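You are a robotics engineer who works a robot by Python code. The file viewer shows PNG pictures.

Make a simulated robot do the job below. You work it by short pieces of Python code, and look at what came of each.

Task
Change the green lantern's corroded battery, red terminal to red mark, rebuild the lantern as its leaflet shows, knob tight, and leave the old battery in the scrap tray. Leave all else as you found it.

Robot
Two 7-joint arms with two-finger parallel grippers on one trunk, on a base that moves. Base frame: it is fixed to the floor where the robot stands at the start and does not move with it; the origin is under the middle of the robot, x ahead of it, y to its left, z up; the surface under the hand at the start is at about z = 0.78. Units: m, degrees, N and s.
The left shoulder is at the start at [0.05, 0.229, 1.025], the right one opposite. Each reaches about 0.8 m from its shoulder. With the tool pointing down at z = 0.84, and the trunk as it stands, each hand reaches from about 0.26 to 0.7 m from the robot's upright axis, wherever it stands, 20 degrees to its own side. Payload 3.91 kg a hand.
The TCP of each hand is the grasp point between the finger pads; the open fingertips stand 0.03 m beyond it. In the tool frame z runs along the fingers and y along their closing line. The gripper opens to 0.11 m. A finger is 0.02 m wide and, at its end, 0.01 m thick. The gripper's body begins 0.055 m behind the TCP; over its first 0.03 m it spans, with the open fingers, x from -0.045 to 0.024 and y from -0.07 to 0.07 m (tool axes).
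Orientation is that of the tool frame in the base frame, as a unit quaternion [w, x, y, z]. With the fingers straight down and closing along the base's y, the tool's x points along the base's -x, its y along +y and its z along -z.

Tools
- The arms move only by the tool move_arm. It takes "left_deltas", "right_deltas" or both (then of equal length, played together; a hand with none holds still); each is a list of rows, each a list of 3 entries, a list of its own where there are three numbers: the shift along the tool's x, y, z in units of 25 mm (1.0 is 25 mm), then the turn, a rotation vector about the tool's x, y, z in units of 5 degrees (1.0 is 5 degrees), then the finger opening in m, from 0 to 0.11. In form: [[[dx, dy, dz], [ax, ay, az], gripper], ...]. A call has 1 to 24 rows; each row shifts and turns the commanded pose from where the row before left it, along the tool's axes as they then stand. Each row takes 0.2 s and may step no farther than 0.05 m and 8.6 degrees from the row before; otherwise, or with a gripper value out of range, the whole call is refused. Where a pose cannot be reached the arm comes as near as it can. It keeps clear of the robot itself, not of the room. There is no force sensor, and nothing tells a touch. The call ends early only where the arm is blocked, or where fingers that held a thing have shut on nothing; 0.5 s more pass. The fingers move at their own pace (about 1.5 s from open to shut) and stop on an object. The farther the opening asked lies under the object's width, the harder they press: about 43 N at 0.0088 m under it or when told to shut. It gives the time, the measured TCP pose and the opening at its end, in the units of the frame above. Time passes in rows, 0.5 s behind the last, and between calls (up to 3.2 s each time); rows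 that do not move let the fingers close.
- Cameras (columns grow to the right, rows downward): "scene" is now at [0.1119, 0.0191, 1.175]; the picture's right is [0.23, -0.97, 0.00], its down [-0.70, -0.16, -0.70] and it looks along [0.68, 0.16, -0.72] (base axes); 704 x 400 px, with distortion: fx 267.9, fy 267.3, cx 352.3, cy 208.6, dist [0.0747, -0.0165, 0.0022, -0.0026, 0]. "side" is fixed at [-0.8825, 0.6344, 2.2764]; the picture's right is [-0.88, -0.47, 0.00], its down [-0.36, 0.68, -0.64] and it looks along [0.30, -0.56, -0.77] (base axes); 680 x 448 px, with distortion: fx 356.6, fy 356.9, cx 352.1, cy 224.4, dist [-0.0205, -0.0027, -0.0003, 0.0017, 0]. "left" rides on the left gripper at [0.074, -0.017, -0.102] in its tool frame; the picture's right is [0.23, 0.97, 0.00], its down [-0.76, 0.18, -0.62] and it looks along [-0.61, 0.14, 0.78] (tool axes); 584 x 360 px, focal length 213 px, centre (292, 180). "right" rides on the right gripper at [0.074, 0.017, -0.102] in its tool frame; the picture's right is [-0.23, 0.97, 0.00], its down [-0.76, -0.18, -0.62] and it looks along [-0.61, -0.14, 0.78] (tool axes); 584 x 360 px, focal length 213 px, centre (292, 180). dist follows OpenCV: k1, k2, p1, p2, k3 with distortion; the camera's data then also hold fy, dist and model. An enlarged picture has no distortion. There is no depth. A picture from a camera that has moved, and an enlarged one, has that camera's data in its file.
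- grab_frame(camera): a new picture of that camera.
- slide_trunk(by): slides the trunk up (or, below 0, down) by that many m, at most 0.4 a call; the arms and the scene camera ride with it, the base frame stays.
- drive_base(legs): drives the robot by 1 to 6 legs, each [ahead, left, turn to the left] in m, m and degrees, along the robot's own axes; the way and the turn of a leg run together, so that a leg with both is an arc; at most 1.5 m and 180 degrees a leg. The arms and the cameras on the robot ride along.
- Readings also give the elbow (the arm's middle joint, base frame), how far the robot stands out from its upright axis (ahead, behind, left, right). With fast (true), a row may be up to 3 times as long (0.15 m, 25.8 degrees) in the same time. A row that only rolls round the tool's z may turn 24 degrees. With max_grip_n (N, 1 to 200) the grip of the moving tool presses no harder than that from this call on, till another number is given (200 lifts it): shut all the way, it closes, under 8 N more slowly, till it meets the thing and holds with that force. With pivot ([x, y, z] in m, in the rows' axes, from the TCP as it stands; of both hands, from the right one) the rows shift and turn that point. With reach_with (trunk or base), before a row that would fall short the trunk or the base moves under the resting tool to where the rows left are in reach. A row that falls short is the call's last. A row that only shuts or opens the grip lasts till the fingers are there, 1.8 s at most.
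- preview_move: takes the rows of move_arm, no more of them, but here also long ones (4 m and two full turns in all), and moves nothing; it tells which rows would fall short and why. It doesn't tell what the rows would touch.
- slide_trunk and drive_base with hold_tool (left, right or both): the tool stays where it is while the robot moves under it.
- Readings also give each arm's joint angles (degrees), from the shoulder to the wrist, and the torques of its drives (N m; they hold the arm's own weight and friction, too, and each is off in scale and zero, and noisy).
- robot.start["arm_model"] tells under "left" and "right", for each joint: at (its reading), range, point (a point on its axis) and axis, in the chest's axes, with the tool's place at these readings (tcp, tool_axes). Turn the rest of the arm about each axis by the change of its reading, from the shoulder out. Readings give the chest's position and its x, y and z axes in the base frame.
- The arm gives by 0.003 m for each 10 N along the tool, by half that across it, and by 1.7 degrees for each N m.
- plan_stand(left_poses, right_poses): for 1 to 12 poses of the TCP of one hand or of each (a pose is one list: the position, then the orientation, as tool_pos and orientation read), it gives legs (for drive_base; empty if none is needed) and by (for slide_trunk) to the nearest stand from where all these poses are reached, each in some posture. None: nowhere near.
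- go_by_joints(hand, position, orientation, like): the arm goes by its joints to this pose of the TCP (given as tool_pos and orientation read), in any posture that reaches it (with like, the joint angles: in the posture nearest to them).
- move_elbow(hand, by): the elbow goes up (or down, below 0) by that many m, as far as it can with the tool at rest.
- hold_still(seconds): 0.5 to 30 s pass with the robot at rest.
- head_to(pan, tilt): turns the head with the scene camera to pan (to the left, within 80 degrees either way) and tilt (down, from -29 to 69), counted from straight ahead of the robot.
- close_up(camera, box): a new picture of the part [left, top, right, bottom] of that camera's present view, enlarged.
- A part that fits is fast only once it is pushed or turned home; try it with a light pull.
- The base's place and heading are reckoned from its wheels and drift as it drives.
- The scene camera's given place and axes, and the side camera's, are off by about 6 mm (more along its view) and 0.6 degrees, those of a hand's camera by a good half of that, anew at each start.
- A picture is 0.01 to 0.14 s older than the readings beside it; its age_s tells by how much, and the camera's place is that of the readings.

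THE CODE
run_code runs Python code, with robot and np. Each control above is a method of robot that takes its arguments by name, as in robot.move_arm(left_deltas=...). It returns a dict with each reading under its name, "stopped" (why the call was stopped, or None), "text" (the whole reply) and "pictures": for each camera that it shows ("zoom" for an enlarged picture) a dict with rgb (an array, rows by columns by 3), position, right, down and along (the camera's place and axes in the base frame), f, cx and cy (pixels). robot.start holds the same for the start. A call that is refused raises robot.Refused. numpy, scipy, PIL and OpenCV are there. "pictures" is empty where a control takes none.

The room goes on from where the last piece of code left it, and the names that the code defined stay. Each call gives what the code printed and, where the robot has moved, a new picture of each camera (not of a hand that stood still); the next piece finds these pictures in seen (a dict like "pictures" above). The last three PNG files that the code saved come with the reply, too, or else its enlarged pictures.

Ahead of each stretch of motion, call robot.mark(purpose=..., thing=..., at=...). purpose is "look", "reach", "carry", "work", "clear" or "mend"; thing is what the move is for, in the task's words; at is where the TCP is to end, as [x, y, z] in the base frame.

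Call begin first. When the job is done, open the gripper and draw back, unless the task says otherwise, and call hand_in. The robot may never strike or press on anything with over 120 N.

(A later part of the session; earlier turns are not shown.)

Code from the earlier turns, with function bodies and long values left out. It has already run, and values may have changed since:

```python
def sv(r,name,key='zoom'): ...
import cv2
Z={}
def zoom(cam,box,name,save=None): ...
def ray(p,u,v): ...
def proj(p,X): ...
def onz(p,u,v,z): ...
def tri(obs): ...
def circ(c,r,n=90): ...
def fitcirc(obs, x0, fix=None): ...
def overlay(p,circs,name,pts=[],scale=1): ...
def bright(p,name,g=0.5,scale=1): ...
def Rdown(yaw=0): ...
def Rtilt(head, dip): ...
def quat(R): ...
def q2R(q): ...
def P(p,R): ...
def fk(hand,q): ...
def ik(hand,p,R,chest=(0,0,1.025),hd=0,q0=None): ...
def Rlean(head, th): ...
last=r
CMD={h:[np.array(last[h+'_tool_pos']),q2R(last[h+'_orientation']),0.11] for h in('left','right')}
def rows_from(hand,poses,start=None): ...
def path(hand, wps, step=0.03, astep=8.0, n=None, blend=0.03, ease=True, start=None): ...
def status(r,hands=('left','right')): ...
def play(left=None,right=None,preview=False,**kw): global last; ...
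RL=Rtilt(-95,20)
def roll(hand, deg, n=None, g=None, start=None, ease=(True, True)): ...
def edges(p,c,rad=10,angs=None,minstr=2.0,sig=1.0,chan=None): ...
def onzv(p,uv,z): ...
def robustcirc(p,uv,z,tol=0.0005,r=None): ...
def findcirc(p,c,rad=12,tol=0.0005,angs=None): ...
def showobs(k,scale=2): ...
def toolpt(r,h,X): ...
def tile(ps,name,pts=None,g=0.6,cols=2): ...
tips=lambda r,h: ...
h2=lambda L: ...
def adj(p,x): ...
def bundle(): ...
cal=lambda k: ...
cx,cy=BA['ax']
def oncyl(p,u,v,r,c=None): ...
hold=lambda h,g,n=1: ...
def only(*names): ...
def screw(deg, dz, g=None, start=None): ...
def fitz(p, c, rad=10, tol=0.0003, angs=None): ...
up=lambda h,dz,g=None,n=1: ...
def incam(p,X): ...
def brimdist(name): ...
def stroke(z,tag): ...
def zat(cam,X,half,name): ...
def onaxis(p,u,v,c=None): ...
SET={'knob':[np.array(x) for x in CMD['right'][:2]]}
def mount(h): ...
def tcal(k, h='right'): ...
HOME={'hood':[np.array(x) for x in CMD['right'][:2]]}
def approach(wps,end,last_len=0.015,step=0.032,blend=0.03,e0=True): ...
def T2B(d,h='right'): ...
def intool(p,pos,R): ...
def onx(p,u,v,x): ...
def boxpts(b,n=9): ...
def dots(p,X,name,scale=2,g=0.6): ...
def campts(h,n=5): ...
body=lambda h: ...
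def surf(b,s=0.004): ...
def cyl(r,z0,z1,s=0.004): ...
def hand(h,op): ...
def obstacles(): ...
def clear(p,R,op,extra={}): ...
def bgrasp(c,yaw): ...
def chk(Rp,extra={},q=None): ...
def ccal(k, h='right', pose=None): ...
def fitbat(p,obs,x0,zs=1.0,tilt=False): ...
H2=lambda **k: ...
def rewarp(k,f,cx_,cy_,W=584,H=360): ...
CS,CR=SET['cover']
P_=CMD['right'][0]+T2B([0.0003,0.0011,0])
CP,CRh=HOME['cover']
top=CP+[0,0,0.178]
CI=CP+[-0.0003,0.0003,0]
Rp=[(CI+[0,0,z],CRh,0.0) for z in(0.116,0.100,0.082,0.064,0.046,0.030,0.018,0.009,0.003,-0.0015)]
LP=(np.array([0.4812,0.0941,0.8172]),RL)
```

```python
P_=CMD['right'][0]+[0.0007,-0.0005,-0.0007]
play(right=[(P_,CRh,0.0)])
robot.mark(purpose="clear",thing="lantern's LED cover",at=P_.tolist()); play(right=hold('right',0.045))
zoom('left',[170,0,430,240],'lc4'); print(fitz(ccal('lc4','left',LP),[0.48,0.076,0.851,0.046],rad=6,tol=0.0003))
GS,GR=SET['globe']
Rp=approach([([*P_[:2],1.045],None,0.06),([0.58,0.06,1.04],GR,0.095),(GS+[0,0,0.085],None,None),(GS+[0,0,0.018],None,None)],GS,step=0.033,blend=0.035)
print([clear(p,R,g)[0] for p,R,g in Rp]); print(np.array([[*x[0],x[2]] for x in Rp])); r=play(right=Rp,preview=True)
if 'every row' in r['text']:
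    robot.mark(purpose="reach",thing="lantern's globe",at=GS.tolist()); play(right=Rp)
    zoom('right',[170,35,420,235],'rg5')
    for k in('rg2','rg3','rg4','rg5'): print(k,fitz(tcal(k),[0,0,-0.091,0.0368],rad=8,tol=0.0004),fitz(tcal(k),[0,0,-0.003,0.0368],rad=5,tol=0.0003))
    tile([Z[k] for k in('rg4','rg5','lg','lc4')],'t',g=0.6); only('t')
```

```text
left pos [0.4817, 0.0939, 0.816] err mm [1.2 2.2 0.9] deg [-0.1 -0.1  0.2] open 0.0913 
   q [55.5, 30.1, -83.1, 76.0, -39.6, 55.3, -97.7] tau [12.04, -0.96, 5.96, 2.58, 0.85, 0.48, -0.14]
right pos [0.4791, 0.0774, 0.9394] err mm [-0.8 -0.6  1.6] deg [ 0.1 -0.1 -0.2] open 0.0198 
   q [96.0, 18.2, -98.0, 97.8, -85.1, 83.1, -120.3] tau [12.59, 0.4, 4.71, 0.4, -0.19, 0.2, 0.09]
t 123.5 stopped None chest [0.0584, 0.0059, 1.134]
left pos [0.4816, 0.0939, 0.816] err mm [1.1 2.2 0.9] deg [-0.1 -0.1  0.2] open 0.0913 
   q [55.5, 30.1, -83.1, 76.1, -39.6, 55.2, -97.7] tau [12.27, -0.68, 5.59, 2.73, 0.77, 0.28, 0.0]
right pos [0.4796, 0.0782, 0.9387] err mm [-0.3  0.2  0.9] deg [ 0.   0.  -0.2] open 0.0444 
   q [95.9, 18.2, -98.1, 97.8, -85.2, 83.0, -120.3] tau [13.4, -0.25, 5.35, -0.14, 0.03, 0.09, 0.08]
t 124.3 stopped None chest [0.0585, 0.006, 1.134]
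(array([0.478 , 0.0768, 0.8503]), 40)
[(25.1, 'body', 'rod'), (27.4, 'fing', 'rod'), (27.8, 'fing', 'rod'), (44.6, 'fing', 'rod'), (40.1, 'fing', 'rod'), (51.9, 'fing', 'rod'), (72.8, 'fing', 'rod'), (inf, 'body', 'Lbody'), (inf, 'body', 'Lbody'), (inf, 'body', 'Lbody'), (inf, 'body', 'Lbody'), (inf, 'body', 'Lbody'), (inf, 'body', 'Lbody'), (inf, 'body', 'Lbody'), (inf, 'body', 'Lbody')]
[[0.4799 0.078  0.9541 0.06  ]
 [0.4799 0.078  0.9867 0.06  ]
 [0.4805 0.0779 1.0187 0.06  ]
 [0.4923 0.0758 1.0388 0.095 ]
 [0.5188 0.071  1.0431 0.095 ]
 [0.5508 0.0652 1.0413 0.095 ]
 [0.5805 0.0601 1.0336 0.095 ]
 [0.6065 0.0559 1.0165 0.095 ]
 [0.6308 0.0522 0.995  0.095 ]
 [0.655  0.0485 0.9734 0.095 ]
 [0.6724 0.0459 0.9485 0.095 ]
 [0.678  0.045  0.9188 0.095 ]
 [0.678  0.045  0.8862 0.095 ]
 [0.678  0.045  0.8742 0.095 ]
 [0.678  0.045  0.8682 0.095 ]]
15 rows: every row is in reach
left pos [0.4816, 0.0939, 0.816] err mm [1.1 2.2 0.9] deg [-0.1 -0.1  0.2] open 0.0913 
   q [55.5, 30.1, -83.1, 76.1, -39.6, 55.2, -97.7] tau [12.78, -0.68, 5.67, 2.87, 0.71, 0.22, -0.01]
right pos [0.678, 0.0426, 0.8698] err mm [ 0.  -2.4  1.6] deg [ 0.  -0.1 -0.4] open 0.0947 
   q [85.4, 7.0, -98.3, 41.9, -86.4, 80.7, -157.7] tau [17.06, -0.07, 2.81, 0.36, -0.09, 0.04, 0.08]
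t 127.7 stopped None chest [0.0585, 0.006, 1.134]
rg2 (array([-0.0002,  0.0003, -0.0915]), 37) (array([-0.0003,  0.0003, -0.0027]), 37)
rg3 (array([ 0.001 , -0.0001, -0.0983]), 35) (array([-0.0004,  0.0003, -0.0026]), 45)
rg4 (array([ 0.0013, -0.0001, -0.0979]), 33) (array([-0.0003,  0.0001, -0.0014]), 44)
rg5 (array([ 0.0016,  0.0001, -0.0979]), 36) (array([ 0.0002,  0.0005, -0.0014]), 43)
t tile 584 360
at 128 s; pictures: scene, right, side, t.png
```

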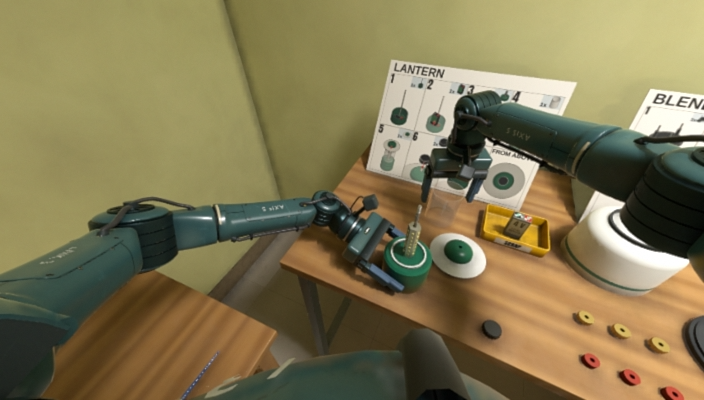

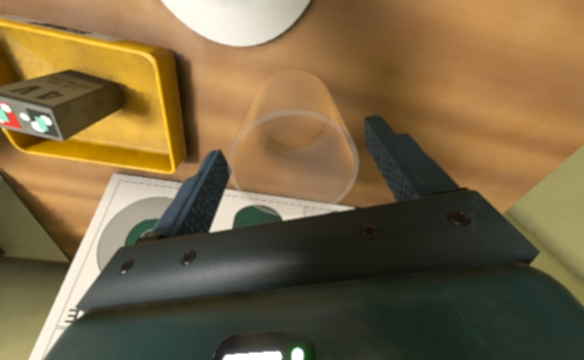

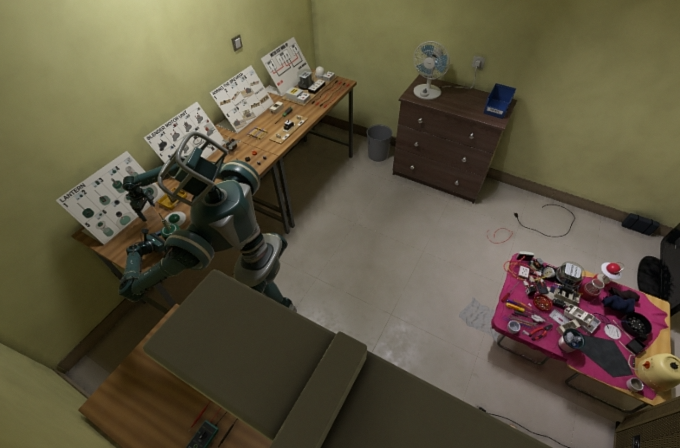

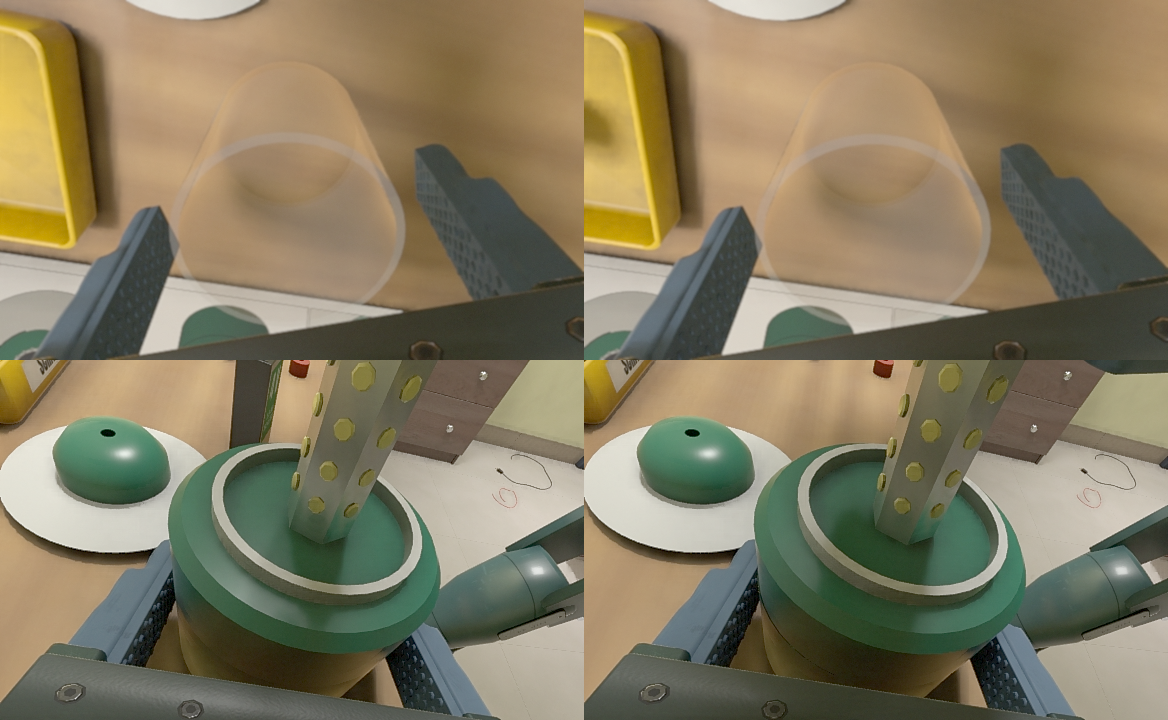

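```python
play(right=hold('right',0.0),max_grip_n=15)
GP,GRh=HOME['globe']; GI=GP+[-0.0003,0,-0.0013]; P_=CMD['right'][0]; top=GI+[0,0,0.155]
if 0.065<last['right_opening']<0.078:
    Rp=approach([([P_[0],P_[1],1.02],None,None),(top+[0.075,-0.012,0.012],GRh,None),(top+[0,0,0.012],None,None),(top-[0,0,0.012],None,None),(GI+[0,0,0.028],None,None)],GI+[0,0,0.012],step=0.03,blend=0.045)
    print(np.array([x[0] for x in Rp])); r=play(right=Rp,preview=True)
    if 'every row' in r['text']:
        robot.mark(purpose="carry",thing="lantern's globe",at=GI.tolist()); play(right=Rp)
        zoom('right',[170,35,420,235],'rg6'); zoom('left',[205,20,425,200],'lg2'); zat('scene',[cx,cy,0.88],55,'sa')
        print(fitz(tcal('rg6'),[0,0,-0.003,0.0368],rad=5,tol=0.0003))
        for k,z in(('rg1',-0.096),('rg6',-0.107)): print(fitz(tcal(k),[0,0,z,0.046],rad=6,tol=0.0003))
        tile([Z[k] for k in('lg2','sa','rg1','rg6')],'t',g=0.6); only('t')
```

```text
left pos [0.4816, 0.0939, 0.816] err mm [1.1 2.2 0.9] deg [-0.1 -0.1  0.2] open 0.0913 
   q [55.5, 30.1, -83.1, 76.1, -39.6, 55.2, -97.7] tau [12.63, -0.26, 5.58, 2.68, 0.69, 0.25, -0.06]
right pos [0.6778, 0.0426, 0.8701] err mm [-0.2 -2.4  1.9] deg [ 0.  -0.1 -0.4] open 0.0735 
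   q [85.5, 7.0, -98.3, 41.9, -86.4, 80.7, -157.7] tau [17.31, -0.23, 2.94, 1.0, 0.02, 0.04, 0.05]
t 129.7 stopped None chest [0.0585, 0.006, 1.134]
[[0.678  0.045  0.8831]
 [0.678  0.045  0.9129]
 [0.678  0.045  0.9427]
 [0.678  0.045  0.9726]
 [0.6747 0.0456 1.0007]
 [0.6635 0.0475 1.0247]
 [0.6443 0.0507 1.0446]
 [0.6205 0.0547 1.062 ]
 [0.5967 0.0588 1.0795]
 [0.5713 0.063  1.0962]
 [0.5449 0.0674 1.1068]
 [0.5182 0.0717 1.1107]
 [0.4863 0.0768 1.107 ]
 [0.479  0.078  1.0948]
 [0.479  0.078  1.0686]
 [0.479  0.078  1.0313]
 [0.479  0.078  1.0015]
 [0.479  0.078  0.9717]
 [0.479  0.078  0.961 ]
 [0.479  0.078  0.9557]]
20 rows: every row is in reach
left pos [0.4816, 0.0939, 0.816] err mm [1.1 2.2 0.9] deg [-0.1 -0.1  0.2] open 0.0913 
   q [55.6, 30.2, -83.1, 76.3, -39.6, 55.2, -97.5] tau [13.1, -0.86, 5.81, 2.48, 0.65, 0.14, -0.05]
right pos [0.4776, 0.0782, 0.9563] err mm [-1.4  0.2  0.6] deg [ 0.2  0.1 -0.4] open 0.0735 
   q [97.9, 18.5, -96.9, 98.1, -83.2, 84.4, -120.7] tau [13.12, 0.52, 5.6, -0.2, -0.02, -0.02, 0.09]
t 134.2 stopped None chest [0.0581, 0.0065, 1.1333]
(array([ 0.0001,  0.0002, -0.0021]), 43)
(array([ 0.0007, -0.0001, -0.0975]), 35)
(array([ 0.0009, -0.0005, -0.1079]), 37)
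t tile 704 397
at 134 s; pictures: scene, right, side, t.png
```

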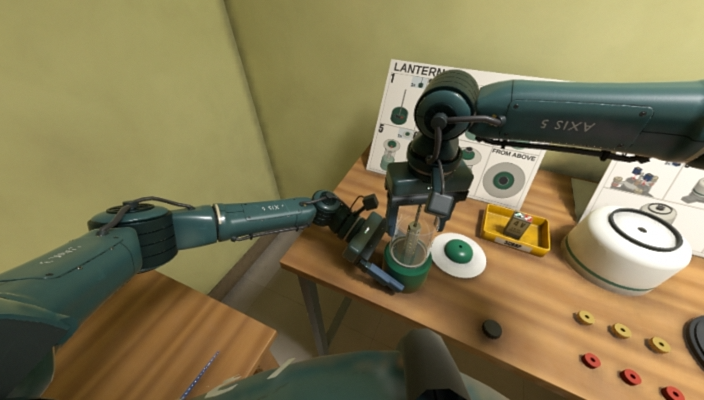

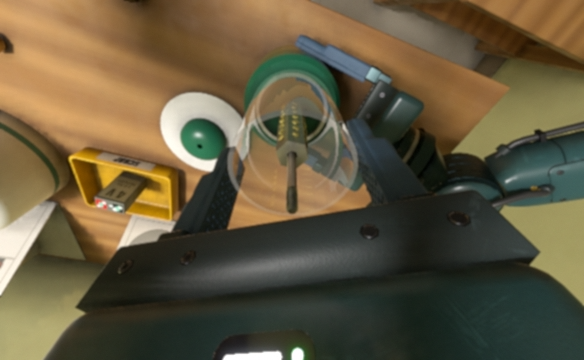

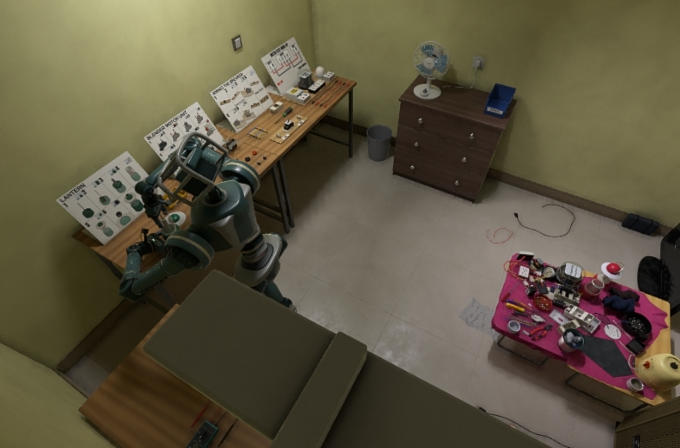

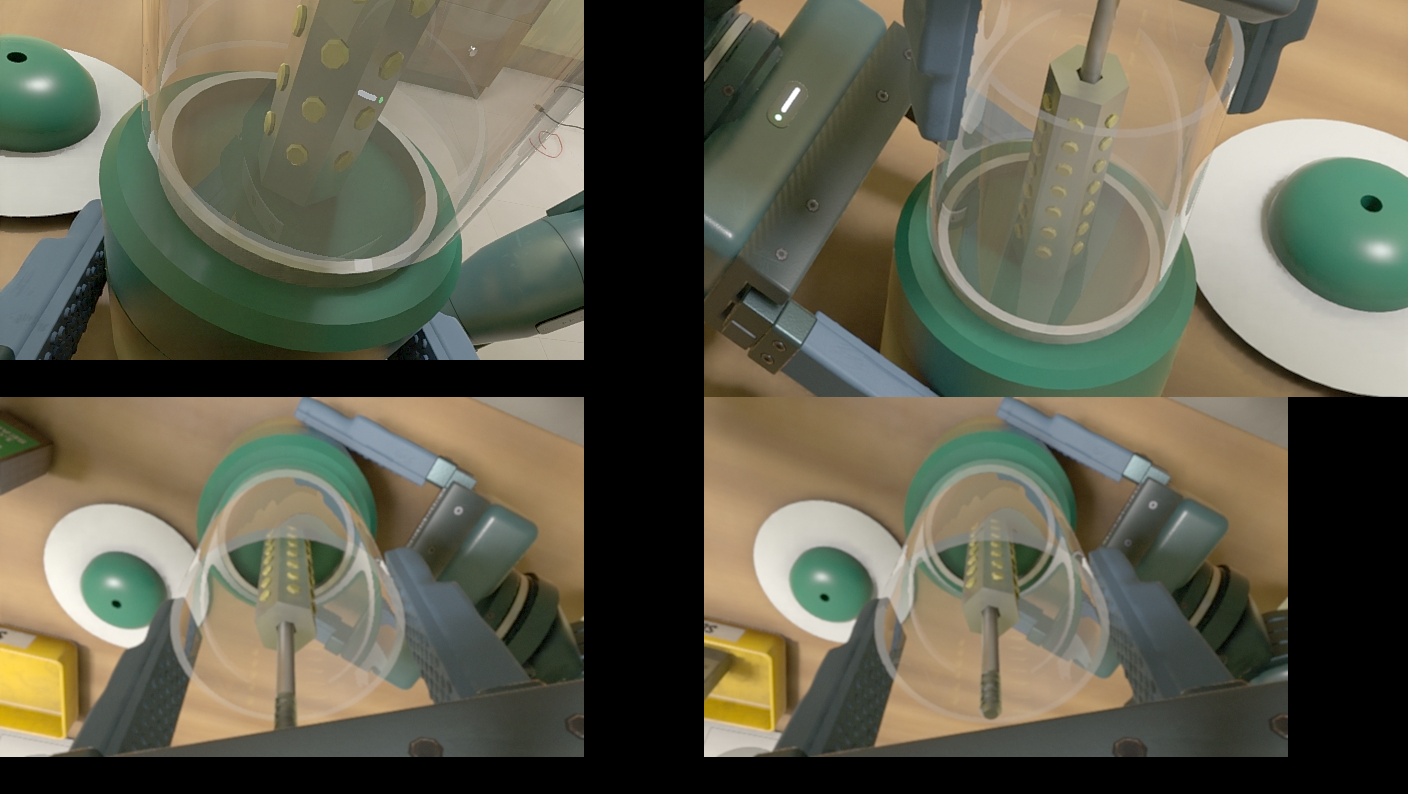

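```python
G2=GI+T2B([0.0009,-0.0007,0])
play(right=[(G2+[0,0,z],GRh,0.0) for z in(0.0095,0.005,0.0018,0.0002)])
zoom('right',[170,35,420,235],'rg7'); a=fitz(tcal('rg7'),[0,0,-0.003,0.0368],rad=5,tol=0.0003)[0]; b=fitz(tcal('rg7'),[0,0,-0.096,0.046],rad=6,tol=0.0003)[0]; print(a,b,'globe top over cover',a[2]-b[2],'was',0.0975-0.0027)
if abs(a[2]-b[2]-0.0948)<0.002:
    robot.mark(purpose="clear",thing="lantern's globe",at=G2.tolist()); play(right=hold('right',0.092))
    zoom('left',[170,0,430,240],'lg3')
    HS,HR=SET['hood']; HS=HS+HR@np.diag([-1.,1,-1])@np.array([0.0008,0.0009,-0.0012])
    Rp=approach([([*G2[:2],1.045],None,None),([*HS[:2],1.04],HR,0.076),(HS+[0,0,0.018],None,None)],HS,step=0.035,blend=0.04)
    print([clear(p,R,g)[0] for p,R,g in Rp]); r=play(right=Rp,preview=True)
    if 'every row' in r['text']:
        robot.mark(purpose="reach",thing="lantern's hood",at=HS.tolist()); play(right=Rp,max_grip_n=22)
        zoom('right',[190,35,390,225],'rh5'); print(fitz(tcal('rh5'),[0,0,-0.037,0.0593],rad=14,angs=np.arange(0,360,3)))
        zat('scene',[cx,cy,0.93],85,'sg3'); tile([Z[k] for k in('sg','sg3','l6','lg3')],'t',g=0.6); only('t')
```

```text
left pos [0.4816, 0.094, 0.816] err mm [1.1 2.3 0.9] deg [-0.1 -0.2  0.3] open 0.0913 
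   q [55.5, 30.2, -83.1, 76.2, -39.5, 55.2, -97.7] tau [12.89, -0.66, 5.78, 2.75, 0.76, 0.46, 0.02]
right pos [0.4806, 0.0772, 0.9504] err mm [ 0.5 -0.7  6.5] deg [ 0.3  0.2 -0.4] open 0.0735 
   q [97.1, 18.4, -97.3, 97.6, -83.8, 83.9, -121.1] tau [9.43, 0.26, 3.29, 0.46, -0.02, -0.21, 0.02]
t 135.2 stopped None chest [0.0578, 0.0063, 1.1335]
[ 0.0001  0.0002 -0.0022] [-0.0006  0.0005 -0.1015] globe top over cover 0.09925101904202527 was 0.09480000000000001
at 135 s; pictures: scene, right, side, rg7.png
```

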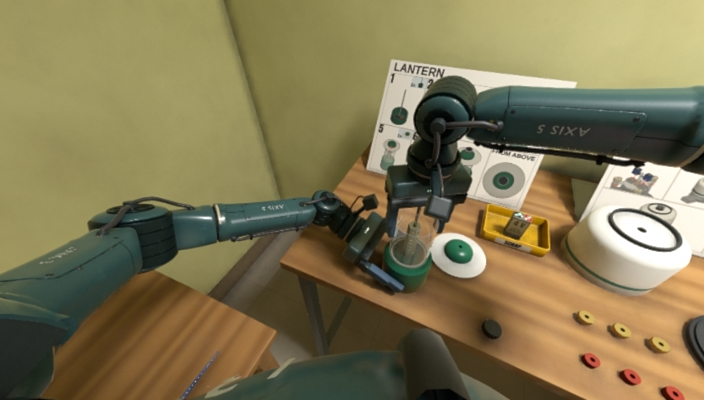

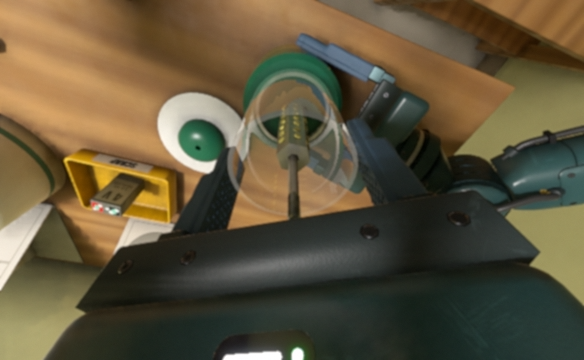

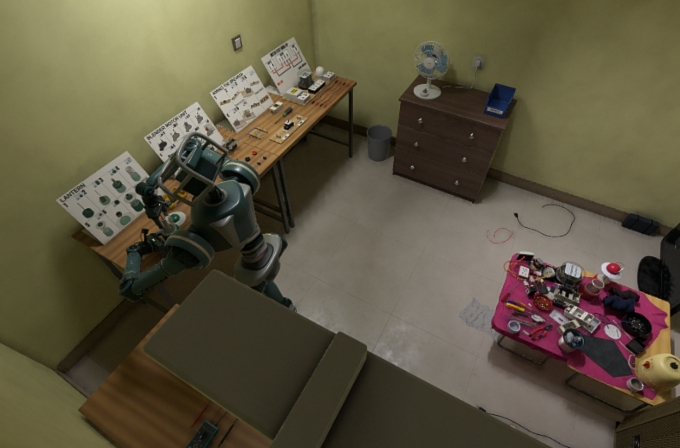

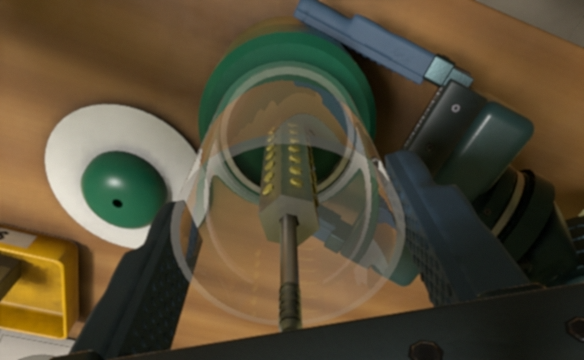

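```python
G3=GI+T2B([-0.0003,0.0,0])
robot.mark(purpose="mend",thing="lantern's globe",at=G3.tolist())
play(right=[(G2+[0,0,0.0065],GRh,0.0),(G3+[0,0,0.0072],GRh,0.0)])
def globerel(k):
    zoom('right',[170,35,420,235],k); a=fitz(tcal(k),[0,0,-0.003,0.0368],rad=5,tol=0.0003)[0]; b=fitz(tcal(k),[0,0,0.8485-last['right_tool_pos'][2],0.046],rad=6,tol=0.0003)[0]; d=(b-a-[0.001,-0.0004,-0.0948]); print(a,b,'to go mm',d*1000); return d
d=globerel('rg8'); zoom('left',[205,20,425,200],'lg4'); zat('scene',[cx,cy,0.87],45,'sa')
bright(Z['lg4'],'t1',0.6,2); bright(Z['sa'],'t2',0.6,2); only('t1','t2')
```

```text
left pos [0.4816, 0.0939, 0.816] err mm [1.1 2.2 0.9] deg [ 0.  -0.2  0.2] open 0.0913 
   q [55.6, 30.2, -83.1, 76.3, -39.6, 55.1, -97.5] tau [11.94, -0.79, 5.97, 2.44, 0.77, 0.28, -0.02]
right pos [0.4801, 0.0775, 0.9527] err mm [ 1.4 -0.3  1.8] deg [-0.1  0.1 -0.6] open 0.0735 
   q [97.4, 18.1, -97.3, 97.8, -83.6, 84.4, -120.5] tau [13.6, 0.18, 5.72, 0.13, -0.04, 0.03, 0.06]
t 136.1 stopped None chest [0.0582, 0.0064, 1.1333]
[ 0.0001  0.0002 -0.0022] [ 0.0013 -0.     -0.1033] to go mm [ 0.2371  0.1657 -6.3263]
at 136 s; pictures: scene, side, t1.png, t2.png
```

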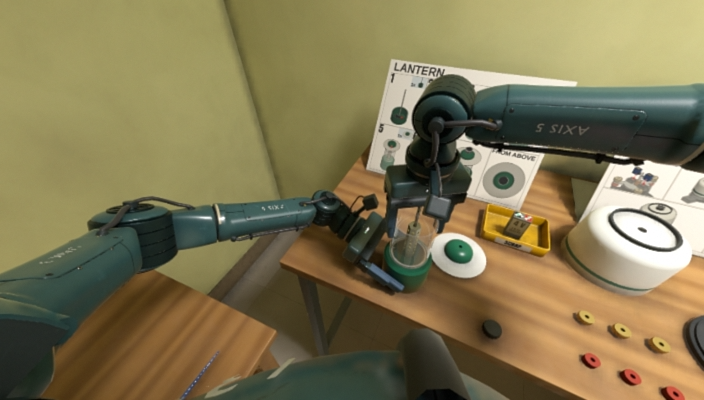

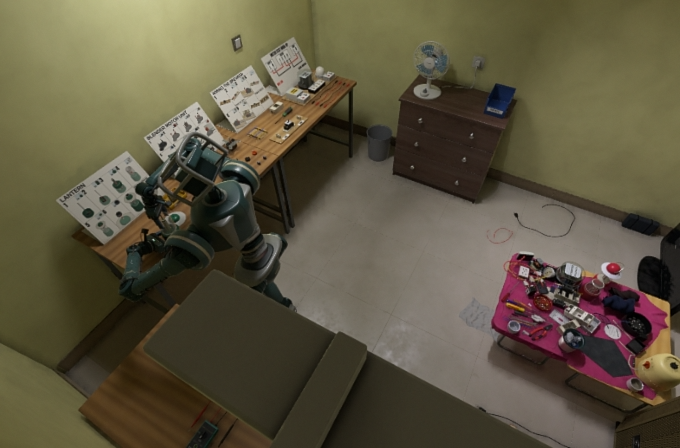

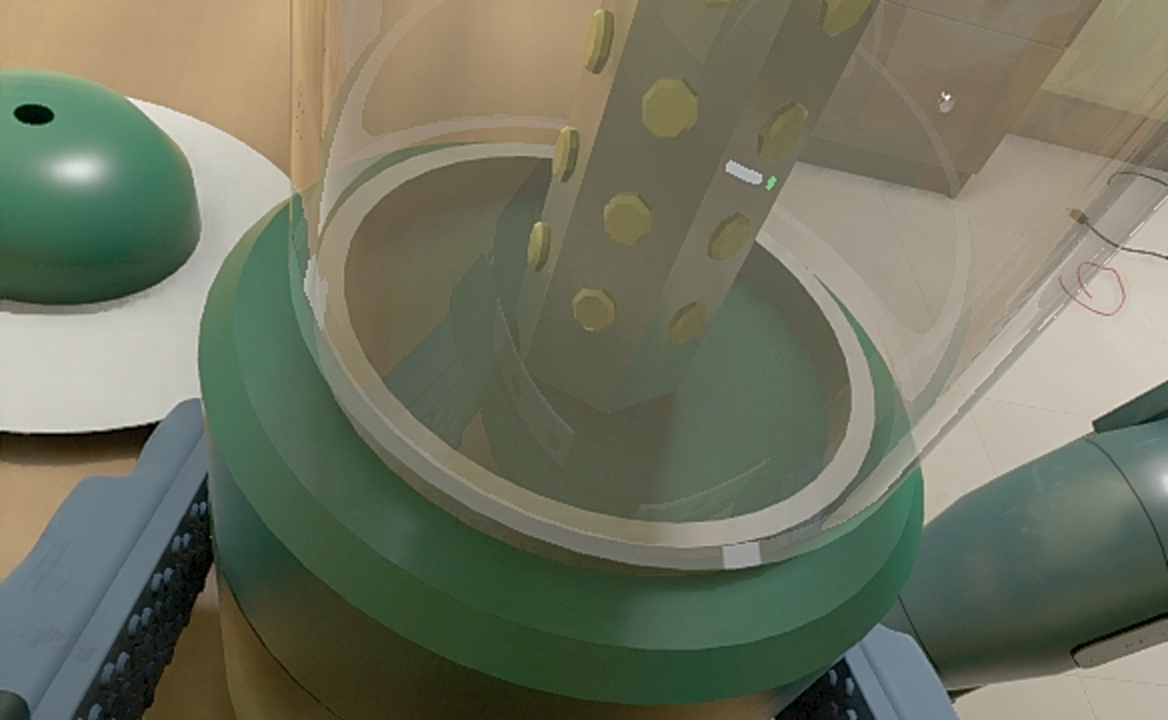

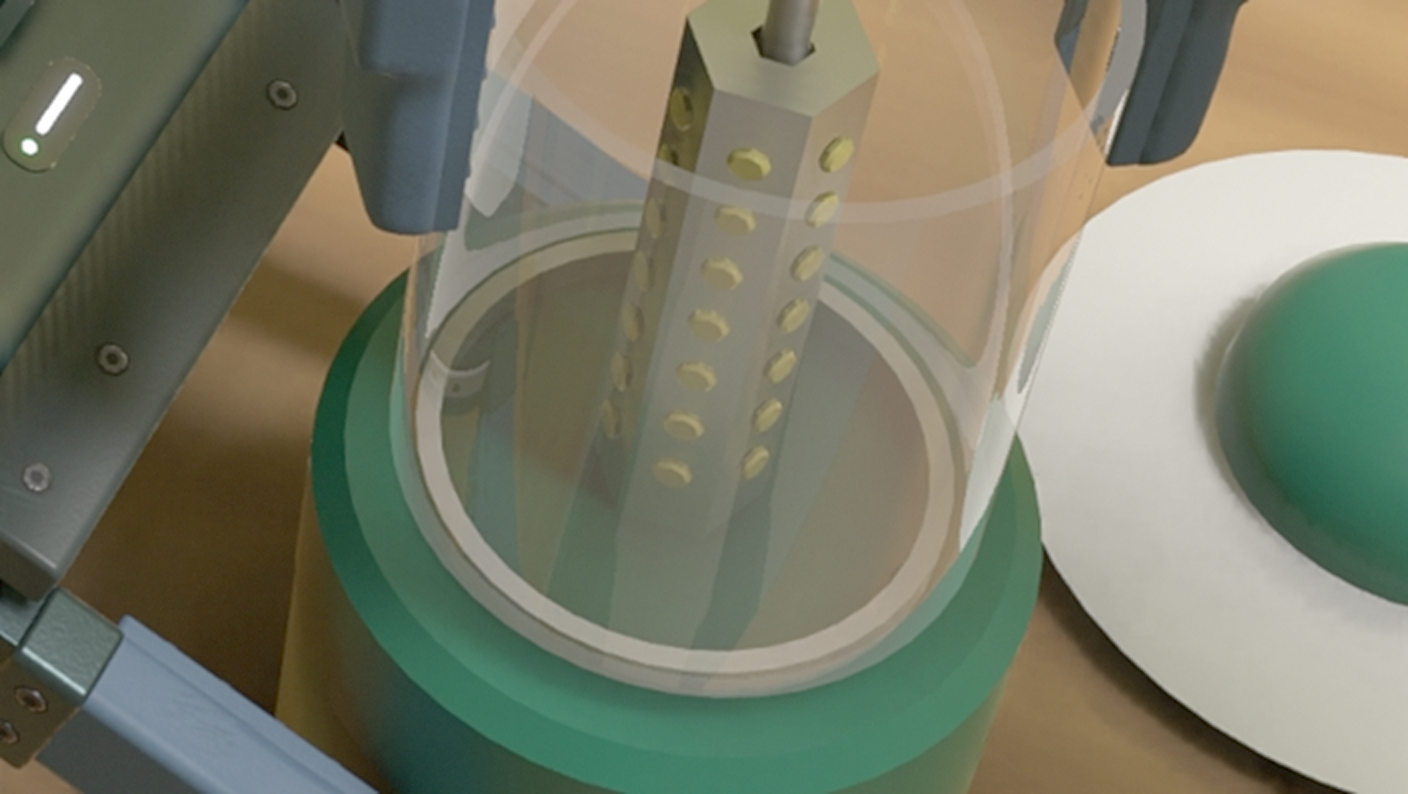

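```python
robot.mark(purpose="carry",thing="lantern's globe",at=G3.tolist())
play(right=[(G3+[0,0,z],GRh,0.0) for z in(0.005,0.0022,0.0004)])
d=globerel('rg9')
if abs(d[2])<0.0015:
    robot.mark(purpose="clear",thing="lantern's globe",at=G3.tolist()); play(right=hold('right',0.092))
    zoom('left',[170,0,430,240],'lg3'); globerel('rg10')
    HS,HR=SET['hood']; HS=HS+HR@np.diag([-1.,1,-1])@np.array([0.0006,0.0007,-0.0012])
    Rp=approach([([*G3[:2],1.045],None,None),([*HS[:2],1.04],HR,0.076),(HS+[0,0,0.018],None,None)],HS,step=0.035,blend=0.04)
    print([clear(p,R,g)[0] for p,R,g in Rp]); r=play(right=Rp,preview=True)
    if 'every row' in r['text']:
        robot.mark(purpose="reach",thing="lantern's hood",at=HS.tolist()); play(right=Rp,max_grip_n=22)
        zoom('right',[190,35,390,225],'rh5'); print(fitz(tcal('rh5'),[0,0,-0.037,0.0593],rad=14,angs=np.arange(0,360,3)))
        zat('scene',[cx,cy,0.93],85,'sg3'); tile([Z[k] for k in('sg','sg3','l6','lg3')],'t',g=0.6); only('t')
```

```text
left pos [0.4816, 0.0939, 0.816] err mm [1.1 2.2 0.9] deg [ 0.  -0.2  0.2] open 0.0913 
   q [55.6, 30.2, -83.1, 76.3, -39.6, 55.2, -97.5] tau [13.14, -0.45, 5.42, 2.69, 0.59, 0.08, 0.03]
right pos [0.4789, 0.078, 0.9458] err mm [0.2 0.2 1.7] deg [-0.2 -0.1 -0.4] open 0.0735 
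   q [96.8, 18.1, -97.7, 97.8, -84.3, 83.9, -120.5] tau [13.54, 0.27, 5.25, 0.27, 0.01, -0.03, 0.07]
t 137.1 stopped None chest [0.0581, 0.0064, 1.1333]
[ 0.0002  0.0002 -0.0022] [ 0.0011  0.0001 -0.0975] to go mm [-0.1077  0.2885 -0.4574]
left pos [0.4816, 0.0939, 0.816] err mm [1.1 2.2 0.9] deg [ 0.  -0.2  0.2] open 0.0913 
   q [55.6, 30.2, -83.1, 76.3, -39.6, 55.2, -97.5] tau [12.39, -0.2, 5.65, 2.91, 0.65, 0.19, -0.1]
right pos [0.479, 0.0781, 0.9458] err mm [0.3 0.3 1.7] deg [-0.2 -0.1 -0.4] open 0.0917 
   q [96.8, 18.1, -97.7, 97.8, -84.3, 83.9, -120.5] tau [13.23, 0.17, 5.4, 0.25, 0.08, 0.07, 0.05]
t 137.7 stopped None chest [0.0581, 0.0065, 1.1333]
[-0.0005 -0.     -0.0024] [ 0.001   0.0001 -0.0975] to go mm [ 0.5191  0.4698 -0.3418]
[(32.6, 'body', 'rod'), (42.9, 'fing', 'rod'), (42.1, 'fing', 'rod'), (31.2, 'fing', 'rod'), (30.0, 'fing', 'rod'), (50.3, 'fing', 'rod'), (75.2, 'fing', 'rod'), (inf, 'body', 'Lbody'), (inf, 'body', 'Lbody'), (74.2, 'body', 'rod'), (68.9, 'fing', 'cup'), (42.4, 'fing', 'Lfing'), (33.4, 'fing', 'Lfing'), (30.3, 'fing', 'Lfing'), (30.1, 'fing', 'Lfing')]
15 rows: every row is in reach
left pos [0.4816, 0.094, 0.816] err mm [1.1 2.3 0.9] deg [ 0.  -0.2  0.2] open 0.0913 
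   q [55.5, 30.2, -83.1, 76.2, -39.6, 55.2, -97.6] tau [12.73, -0.58, 5.83, 2.9, 0.67, 0.15, -0.01]
right pos [0.5761, -0.015, 0.8216] err mm [-0.4 -0.8  1.1] deg [-0.4  0.1 -0. ] open 0.0756 
   q [84.6, 28.3, -104.6, 84.5, -93.5, 72.8, -120.5] tau [13.78, 0.11, 4.79, 1.6, -0.04, -0.04, 0.13]
t 141.1 stopped None chest [0.0581, 0.0065, 1.1338]
(array([-0.0009,  0.001 , -0.0373]), 101)
t tile 704 397
at 141 s; pictures: scene, right, side, t.png
```

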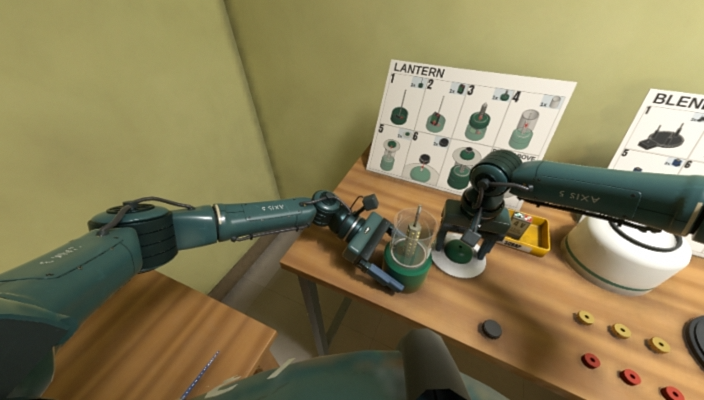

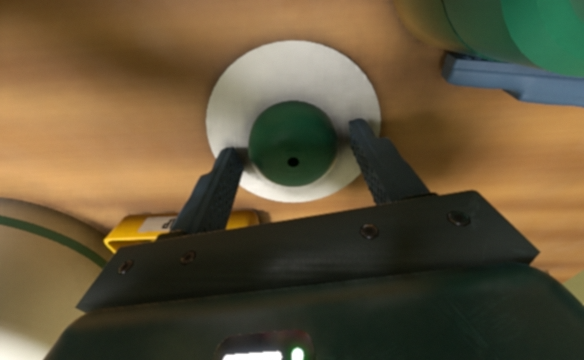

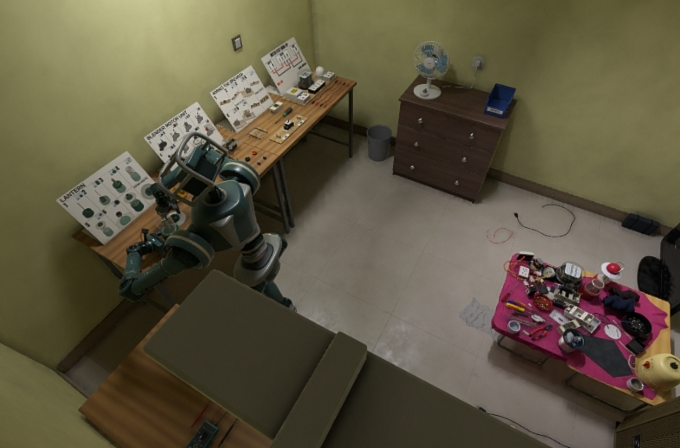

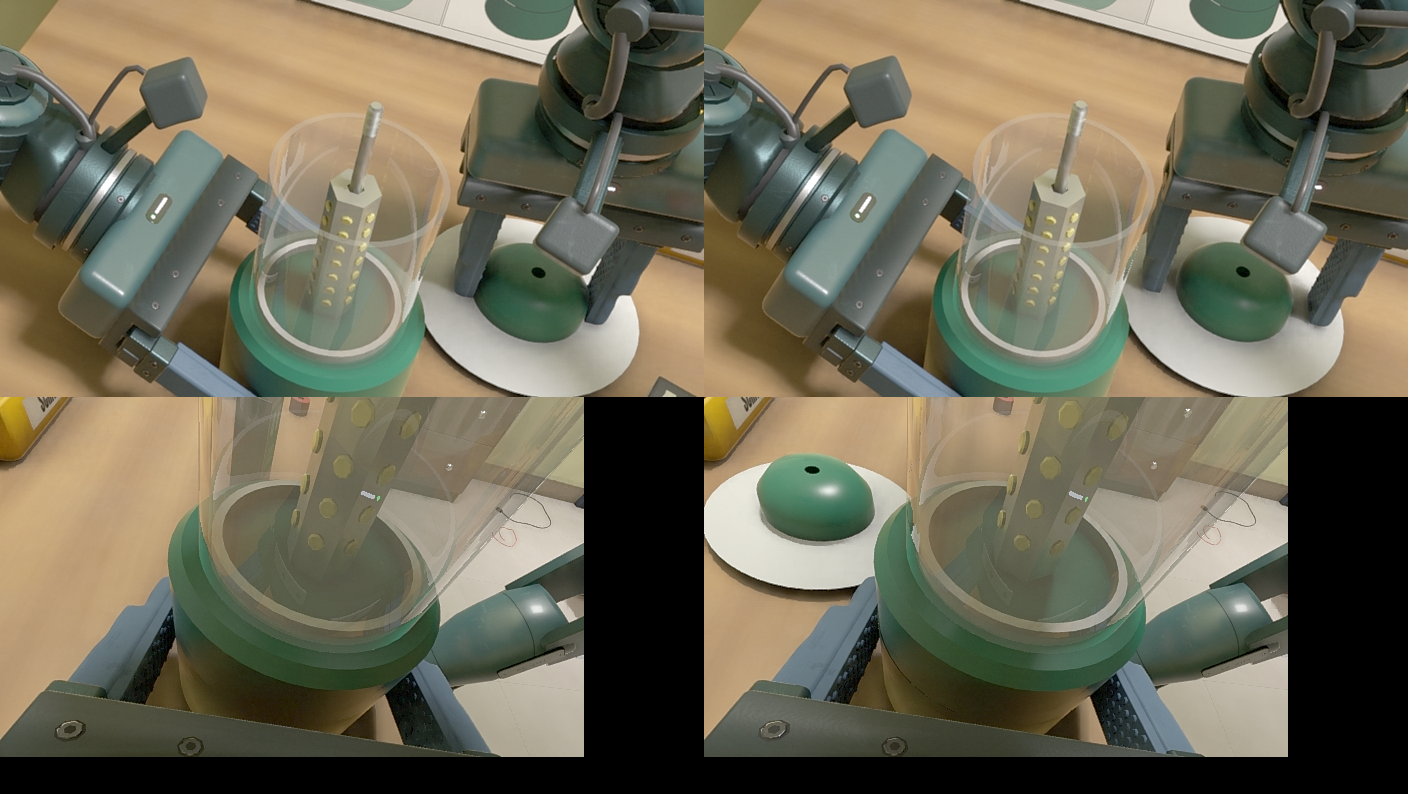

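```python
zoom('left',[170,0,430,240],'lg5')
def crop(k,box,s=3,g=0.5): return {'rgb':cv2.resize(Z[k]['rgb'][box[1]:box[3],box[0]:box[2]],None,fx=s,fy=s,interpolation=cv2.INTER_CUBIC)}
tile([crop('l6',(160,60,460,310),2.3),crop('lg5',(160,60,460,310),2.3)],'t1',g=0.5)
tile([crop('sg',(225,90,465,397),2.6),crop('sg3',(225,90,465,397),2.6)],'t2',g=0.7)
for k in('sg','sg3'): print(k,findcirc(cal(k),[0.480,0.0787,0.9436,0.0367],3,0.0003)[:2],findcirc(cal(k),[0.480,0.0787,0.851,0.046],4,0.0003)[:2])
only('t1','t2')
```

```text
t1 tile 690 575
t2 tile 624 798
sg (array([0.4804, 0.0786]), np.float64(0.036955504730478865)) (array([0.4799, 0.0784]), np.float64(0.04568171493319073))
sg3 (array([0.4796, 0.0787]), np.float64(0.03694218628570257)) (array([0.4795, 0.0786]), np.float64(0.04570779665694439))
at 141 s; pictures: t1.png, t2.png
```

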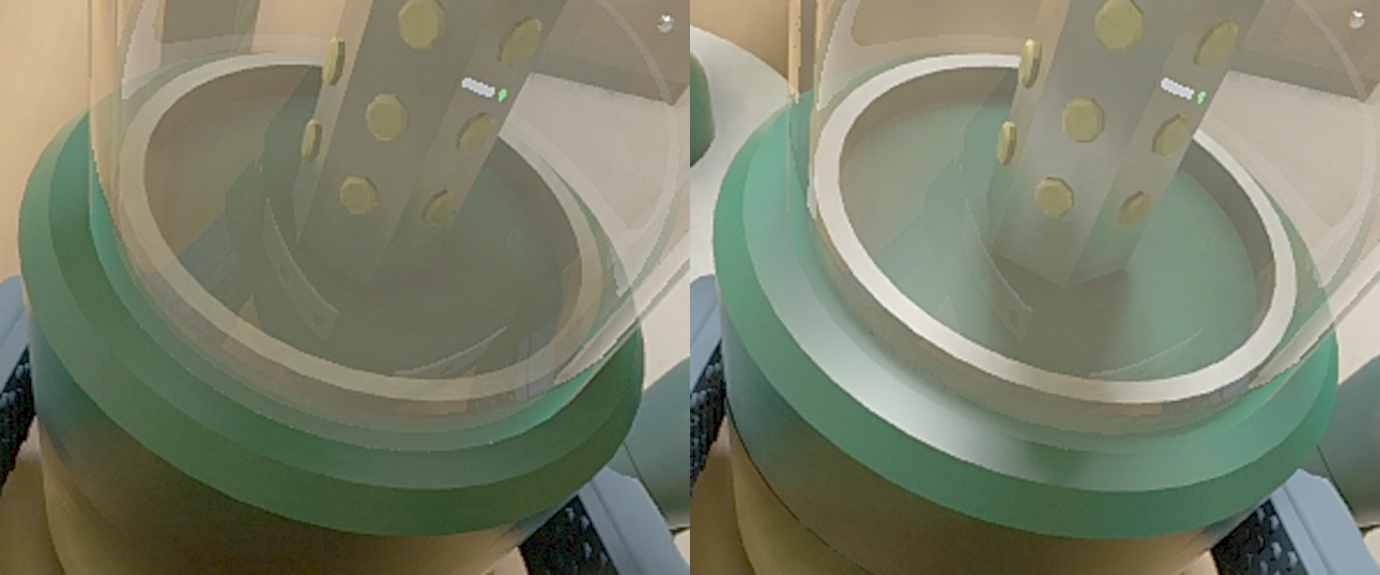

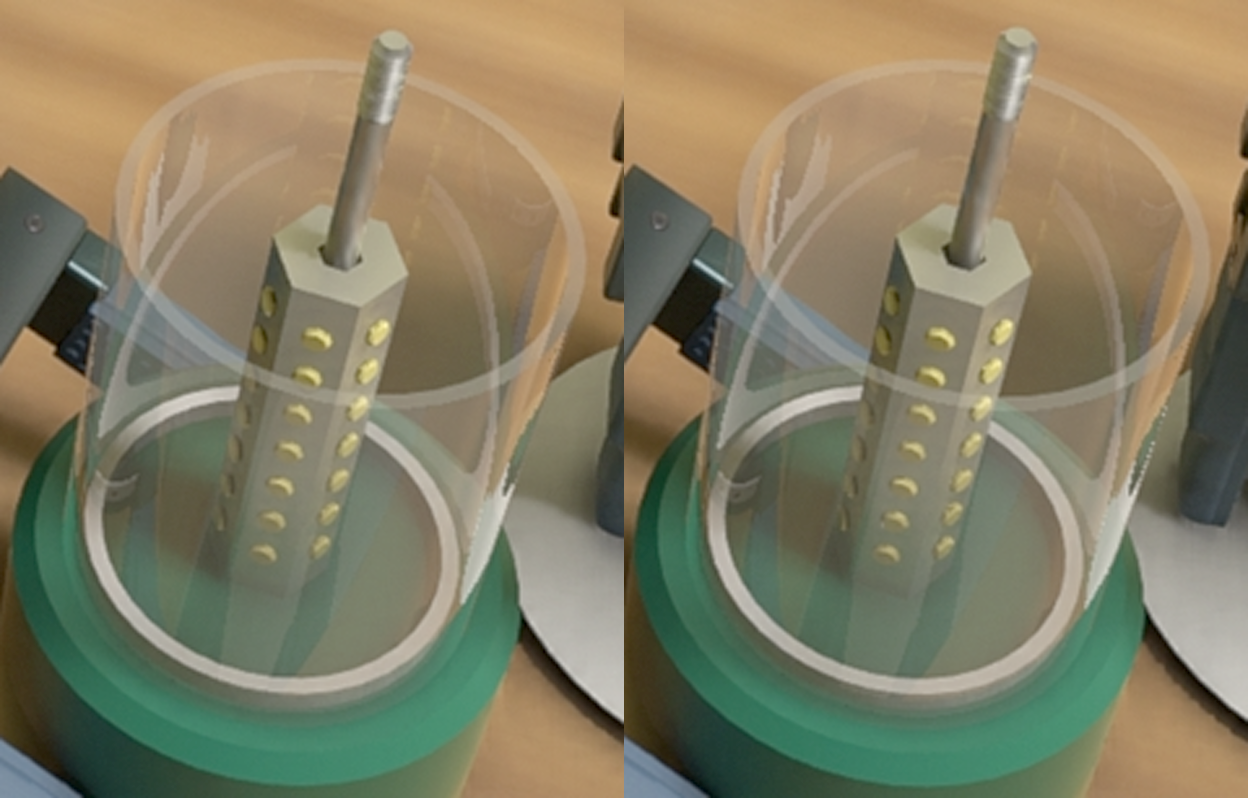

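```python
P_=CMD['right'][0]+T2B([-0.0007,0.0007,0])
play(right=[(P_,HR,0.068),(P_,HR,0.0)],max_grip_n=22)
zoom('right',[190,35,390,225],'rh6'); print(fitz(tcal('rh6'),[0,0,-0.037,0.0593],rad=14,angs=np.arange(0,360,3)))
HP,HRh=HOME['hood']; top=HP+[0,0,0.058]
if 0.05<last['right_opening']<0.062:
    Rp=path('right',[([P_[0],P_[1],1.06],None,None),(top+[0,0,0.02],HRh,None),(top,None,None)],step=0.03,blend=0.03)
    print(np.array([x[0] for x in Rp])); r=play(right=Rp,preview=True)
    if 'every row' in r['text']:
        robot.mark(purpose="carry",thing="lantern's hood",at=HP.tolist()); play(right=Rp)
        zoom('right',[190,35,390,225],'rh7'); print(fitz(tcal('rh7'),[0,0,-0.037,0.0593],rad=14,angs=np.arange(0,360,3))); zoom('right',[242,125,342,200],'rh7s')
        q=zat('scene',[cx,cy,0.97],90,'sh7')
        print('brim',findcirc(q,[0.480,0.0787,1.0035,0.0589],8,0.0003)[:2],fitz(q,[0.480,0.0787,1.0035,0.0589],rad=8,angs=np.arange(0,360,3)),'cover',findcirc(q,[0.480,0.0787,0.851,0.046],4,0.0003)[:2])
        tile([Z[k] for k in('rh2','rh7','rh2s','rh7s','sh7')],'t',g=0.6); only('t')
```

```text
left pos [0.4816, 0.094, 0.816] err mm [1.1 2.3 0.9] deg [ 0.  -0.2  0.2] open 0.0913 
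   q [55.5, 30.2, -83.1, 76.2, -39.6, 55.2, -97.6] tau [12.77, -0.77, 5.46, 2.89, 0.66, 0.13, -0.05]
right pos [0.576, -0.0145, 0.8217] err mm [ 0.3 -0.9  1.2] deg [ 0.1  0.1 -0.4] open 0.0567 
   q [84.5, 28.4, -104.4, 84.6, -93.3, 72.7, -120.2] tau [14.55, 0.19, 5.44, 1.18, -0.05, 0.02, 0.06]
t 142.7 stopped None chest [0.0581, 0.0065, 1.1338]
(array([-0.0004, -0.    , -0.0378]), 100)
[[ 0.5757 -0.0136  0.8345]
 [ 0.5757 -0.0136  0.8625]
 [ 0.5757 -0.0136  0.8904]
 [ 0.5757 -0.0136  0.9184]
 [ 0.5757 -0.0136  0.9464]
 [ 0.5757 -0.0136  0.9743]
 [ 0.5757 -0.0136  1.0023]
 [ 0.5757 -0.0136  1.0303]
 [ 0.5709 -0.009   1.0515]
 [ 0.5566  0.0046  1.0596]
 [ 0.5366  0.0239  1.0594]
 [ 0.5164  0.0433  1.0591]
 [ 0.4942  0.0646  1.0583]
 [ 0.4806  0.0776  1.0504]
 [ 0.4804  0.0778  1.0385]]
15 rows: every row is in reach
left pos [0.4816, 0.0939, 0.816] err mm [1.1 2.2 0.9] deg [ 0.  -0.2  0.2] open 0.0913 
   q [55.5, 30.1, -83.1, 76.1, -39.6, 55.2, -97.7] tau [12.26, -0.7, 6.1, 1.95, 0.76, 0.27, -0.08]
right pos [0.4791, 0.0781, 1.0418] err mm [-1.3  0.3  3.3] deg [ 0.1 -0.1 -0.2] open 0.0567 
   q [107.7, 18.1, -93.9, 95.4, -73.2, 89.9, -90.9] tau [13.01, 1.3, 5.4, -0.7, -0.08, 0.0, 0.04]
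t 146.1 stopped None chest [0.058, 0.0062, 1.1341]
(array([-0.0005,  0.    , -0.0377]), 88)
brim (array([0.4798, 0.0787]), np.float64(0.05920970719122632)) (array([0.4781, 0.0785, 1.005 ]), 97) cover (array([0.4797, 0.0784]), np.float64(0.04568753456674695))
t tile 704 397
at 146 s; pictures: scene, right, side, t.png
```

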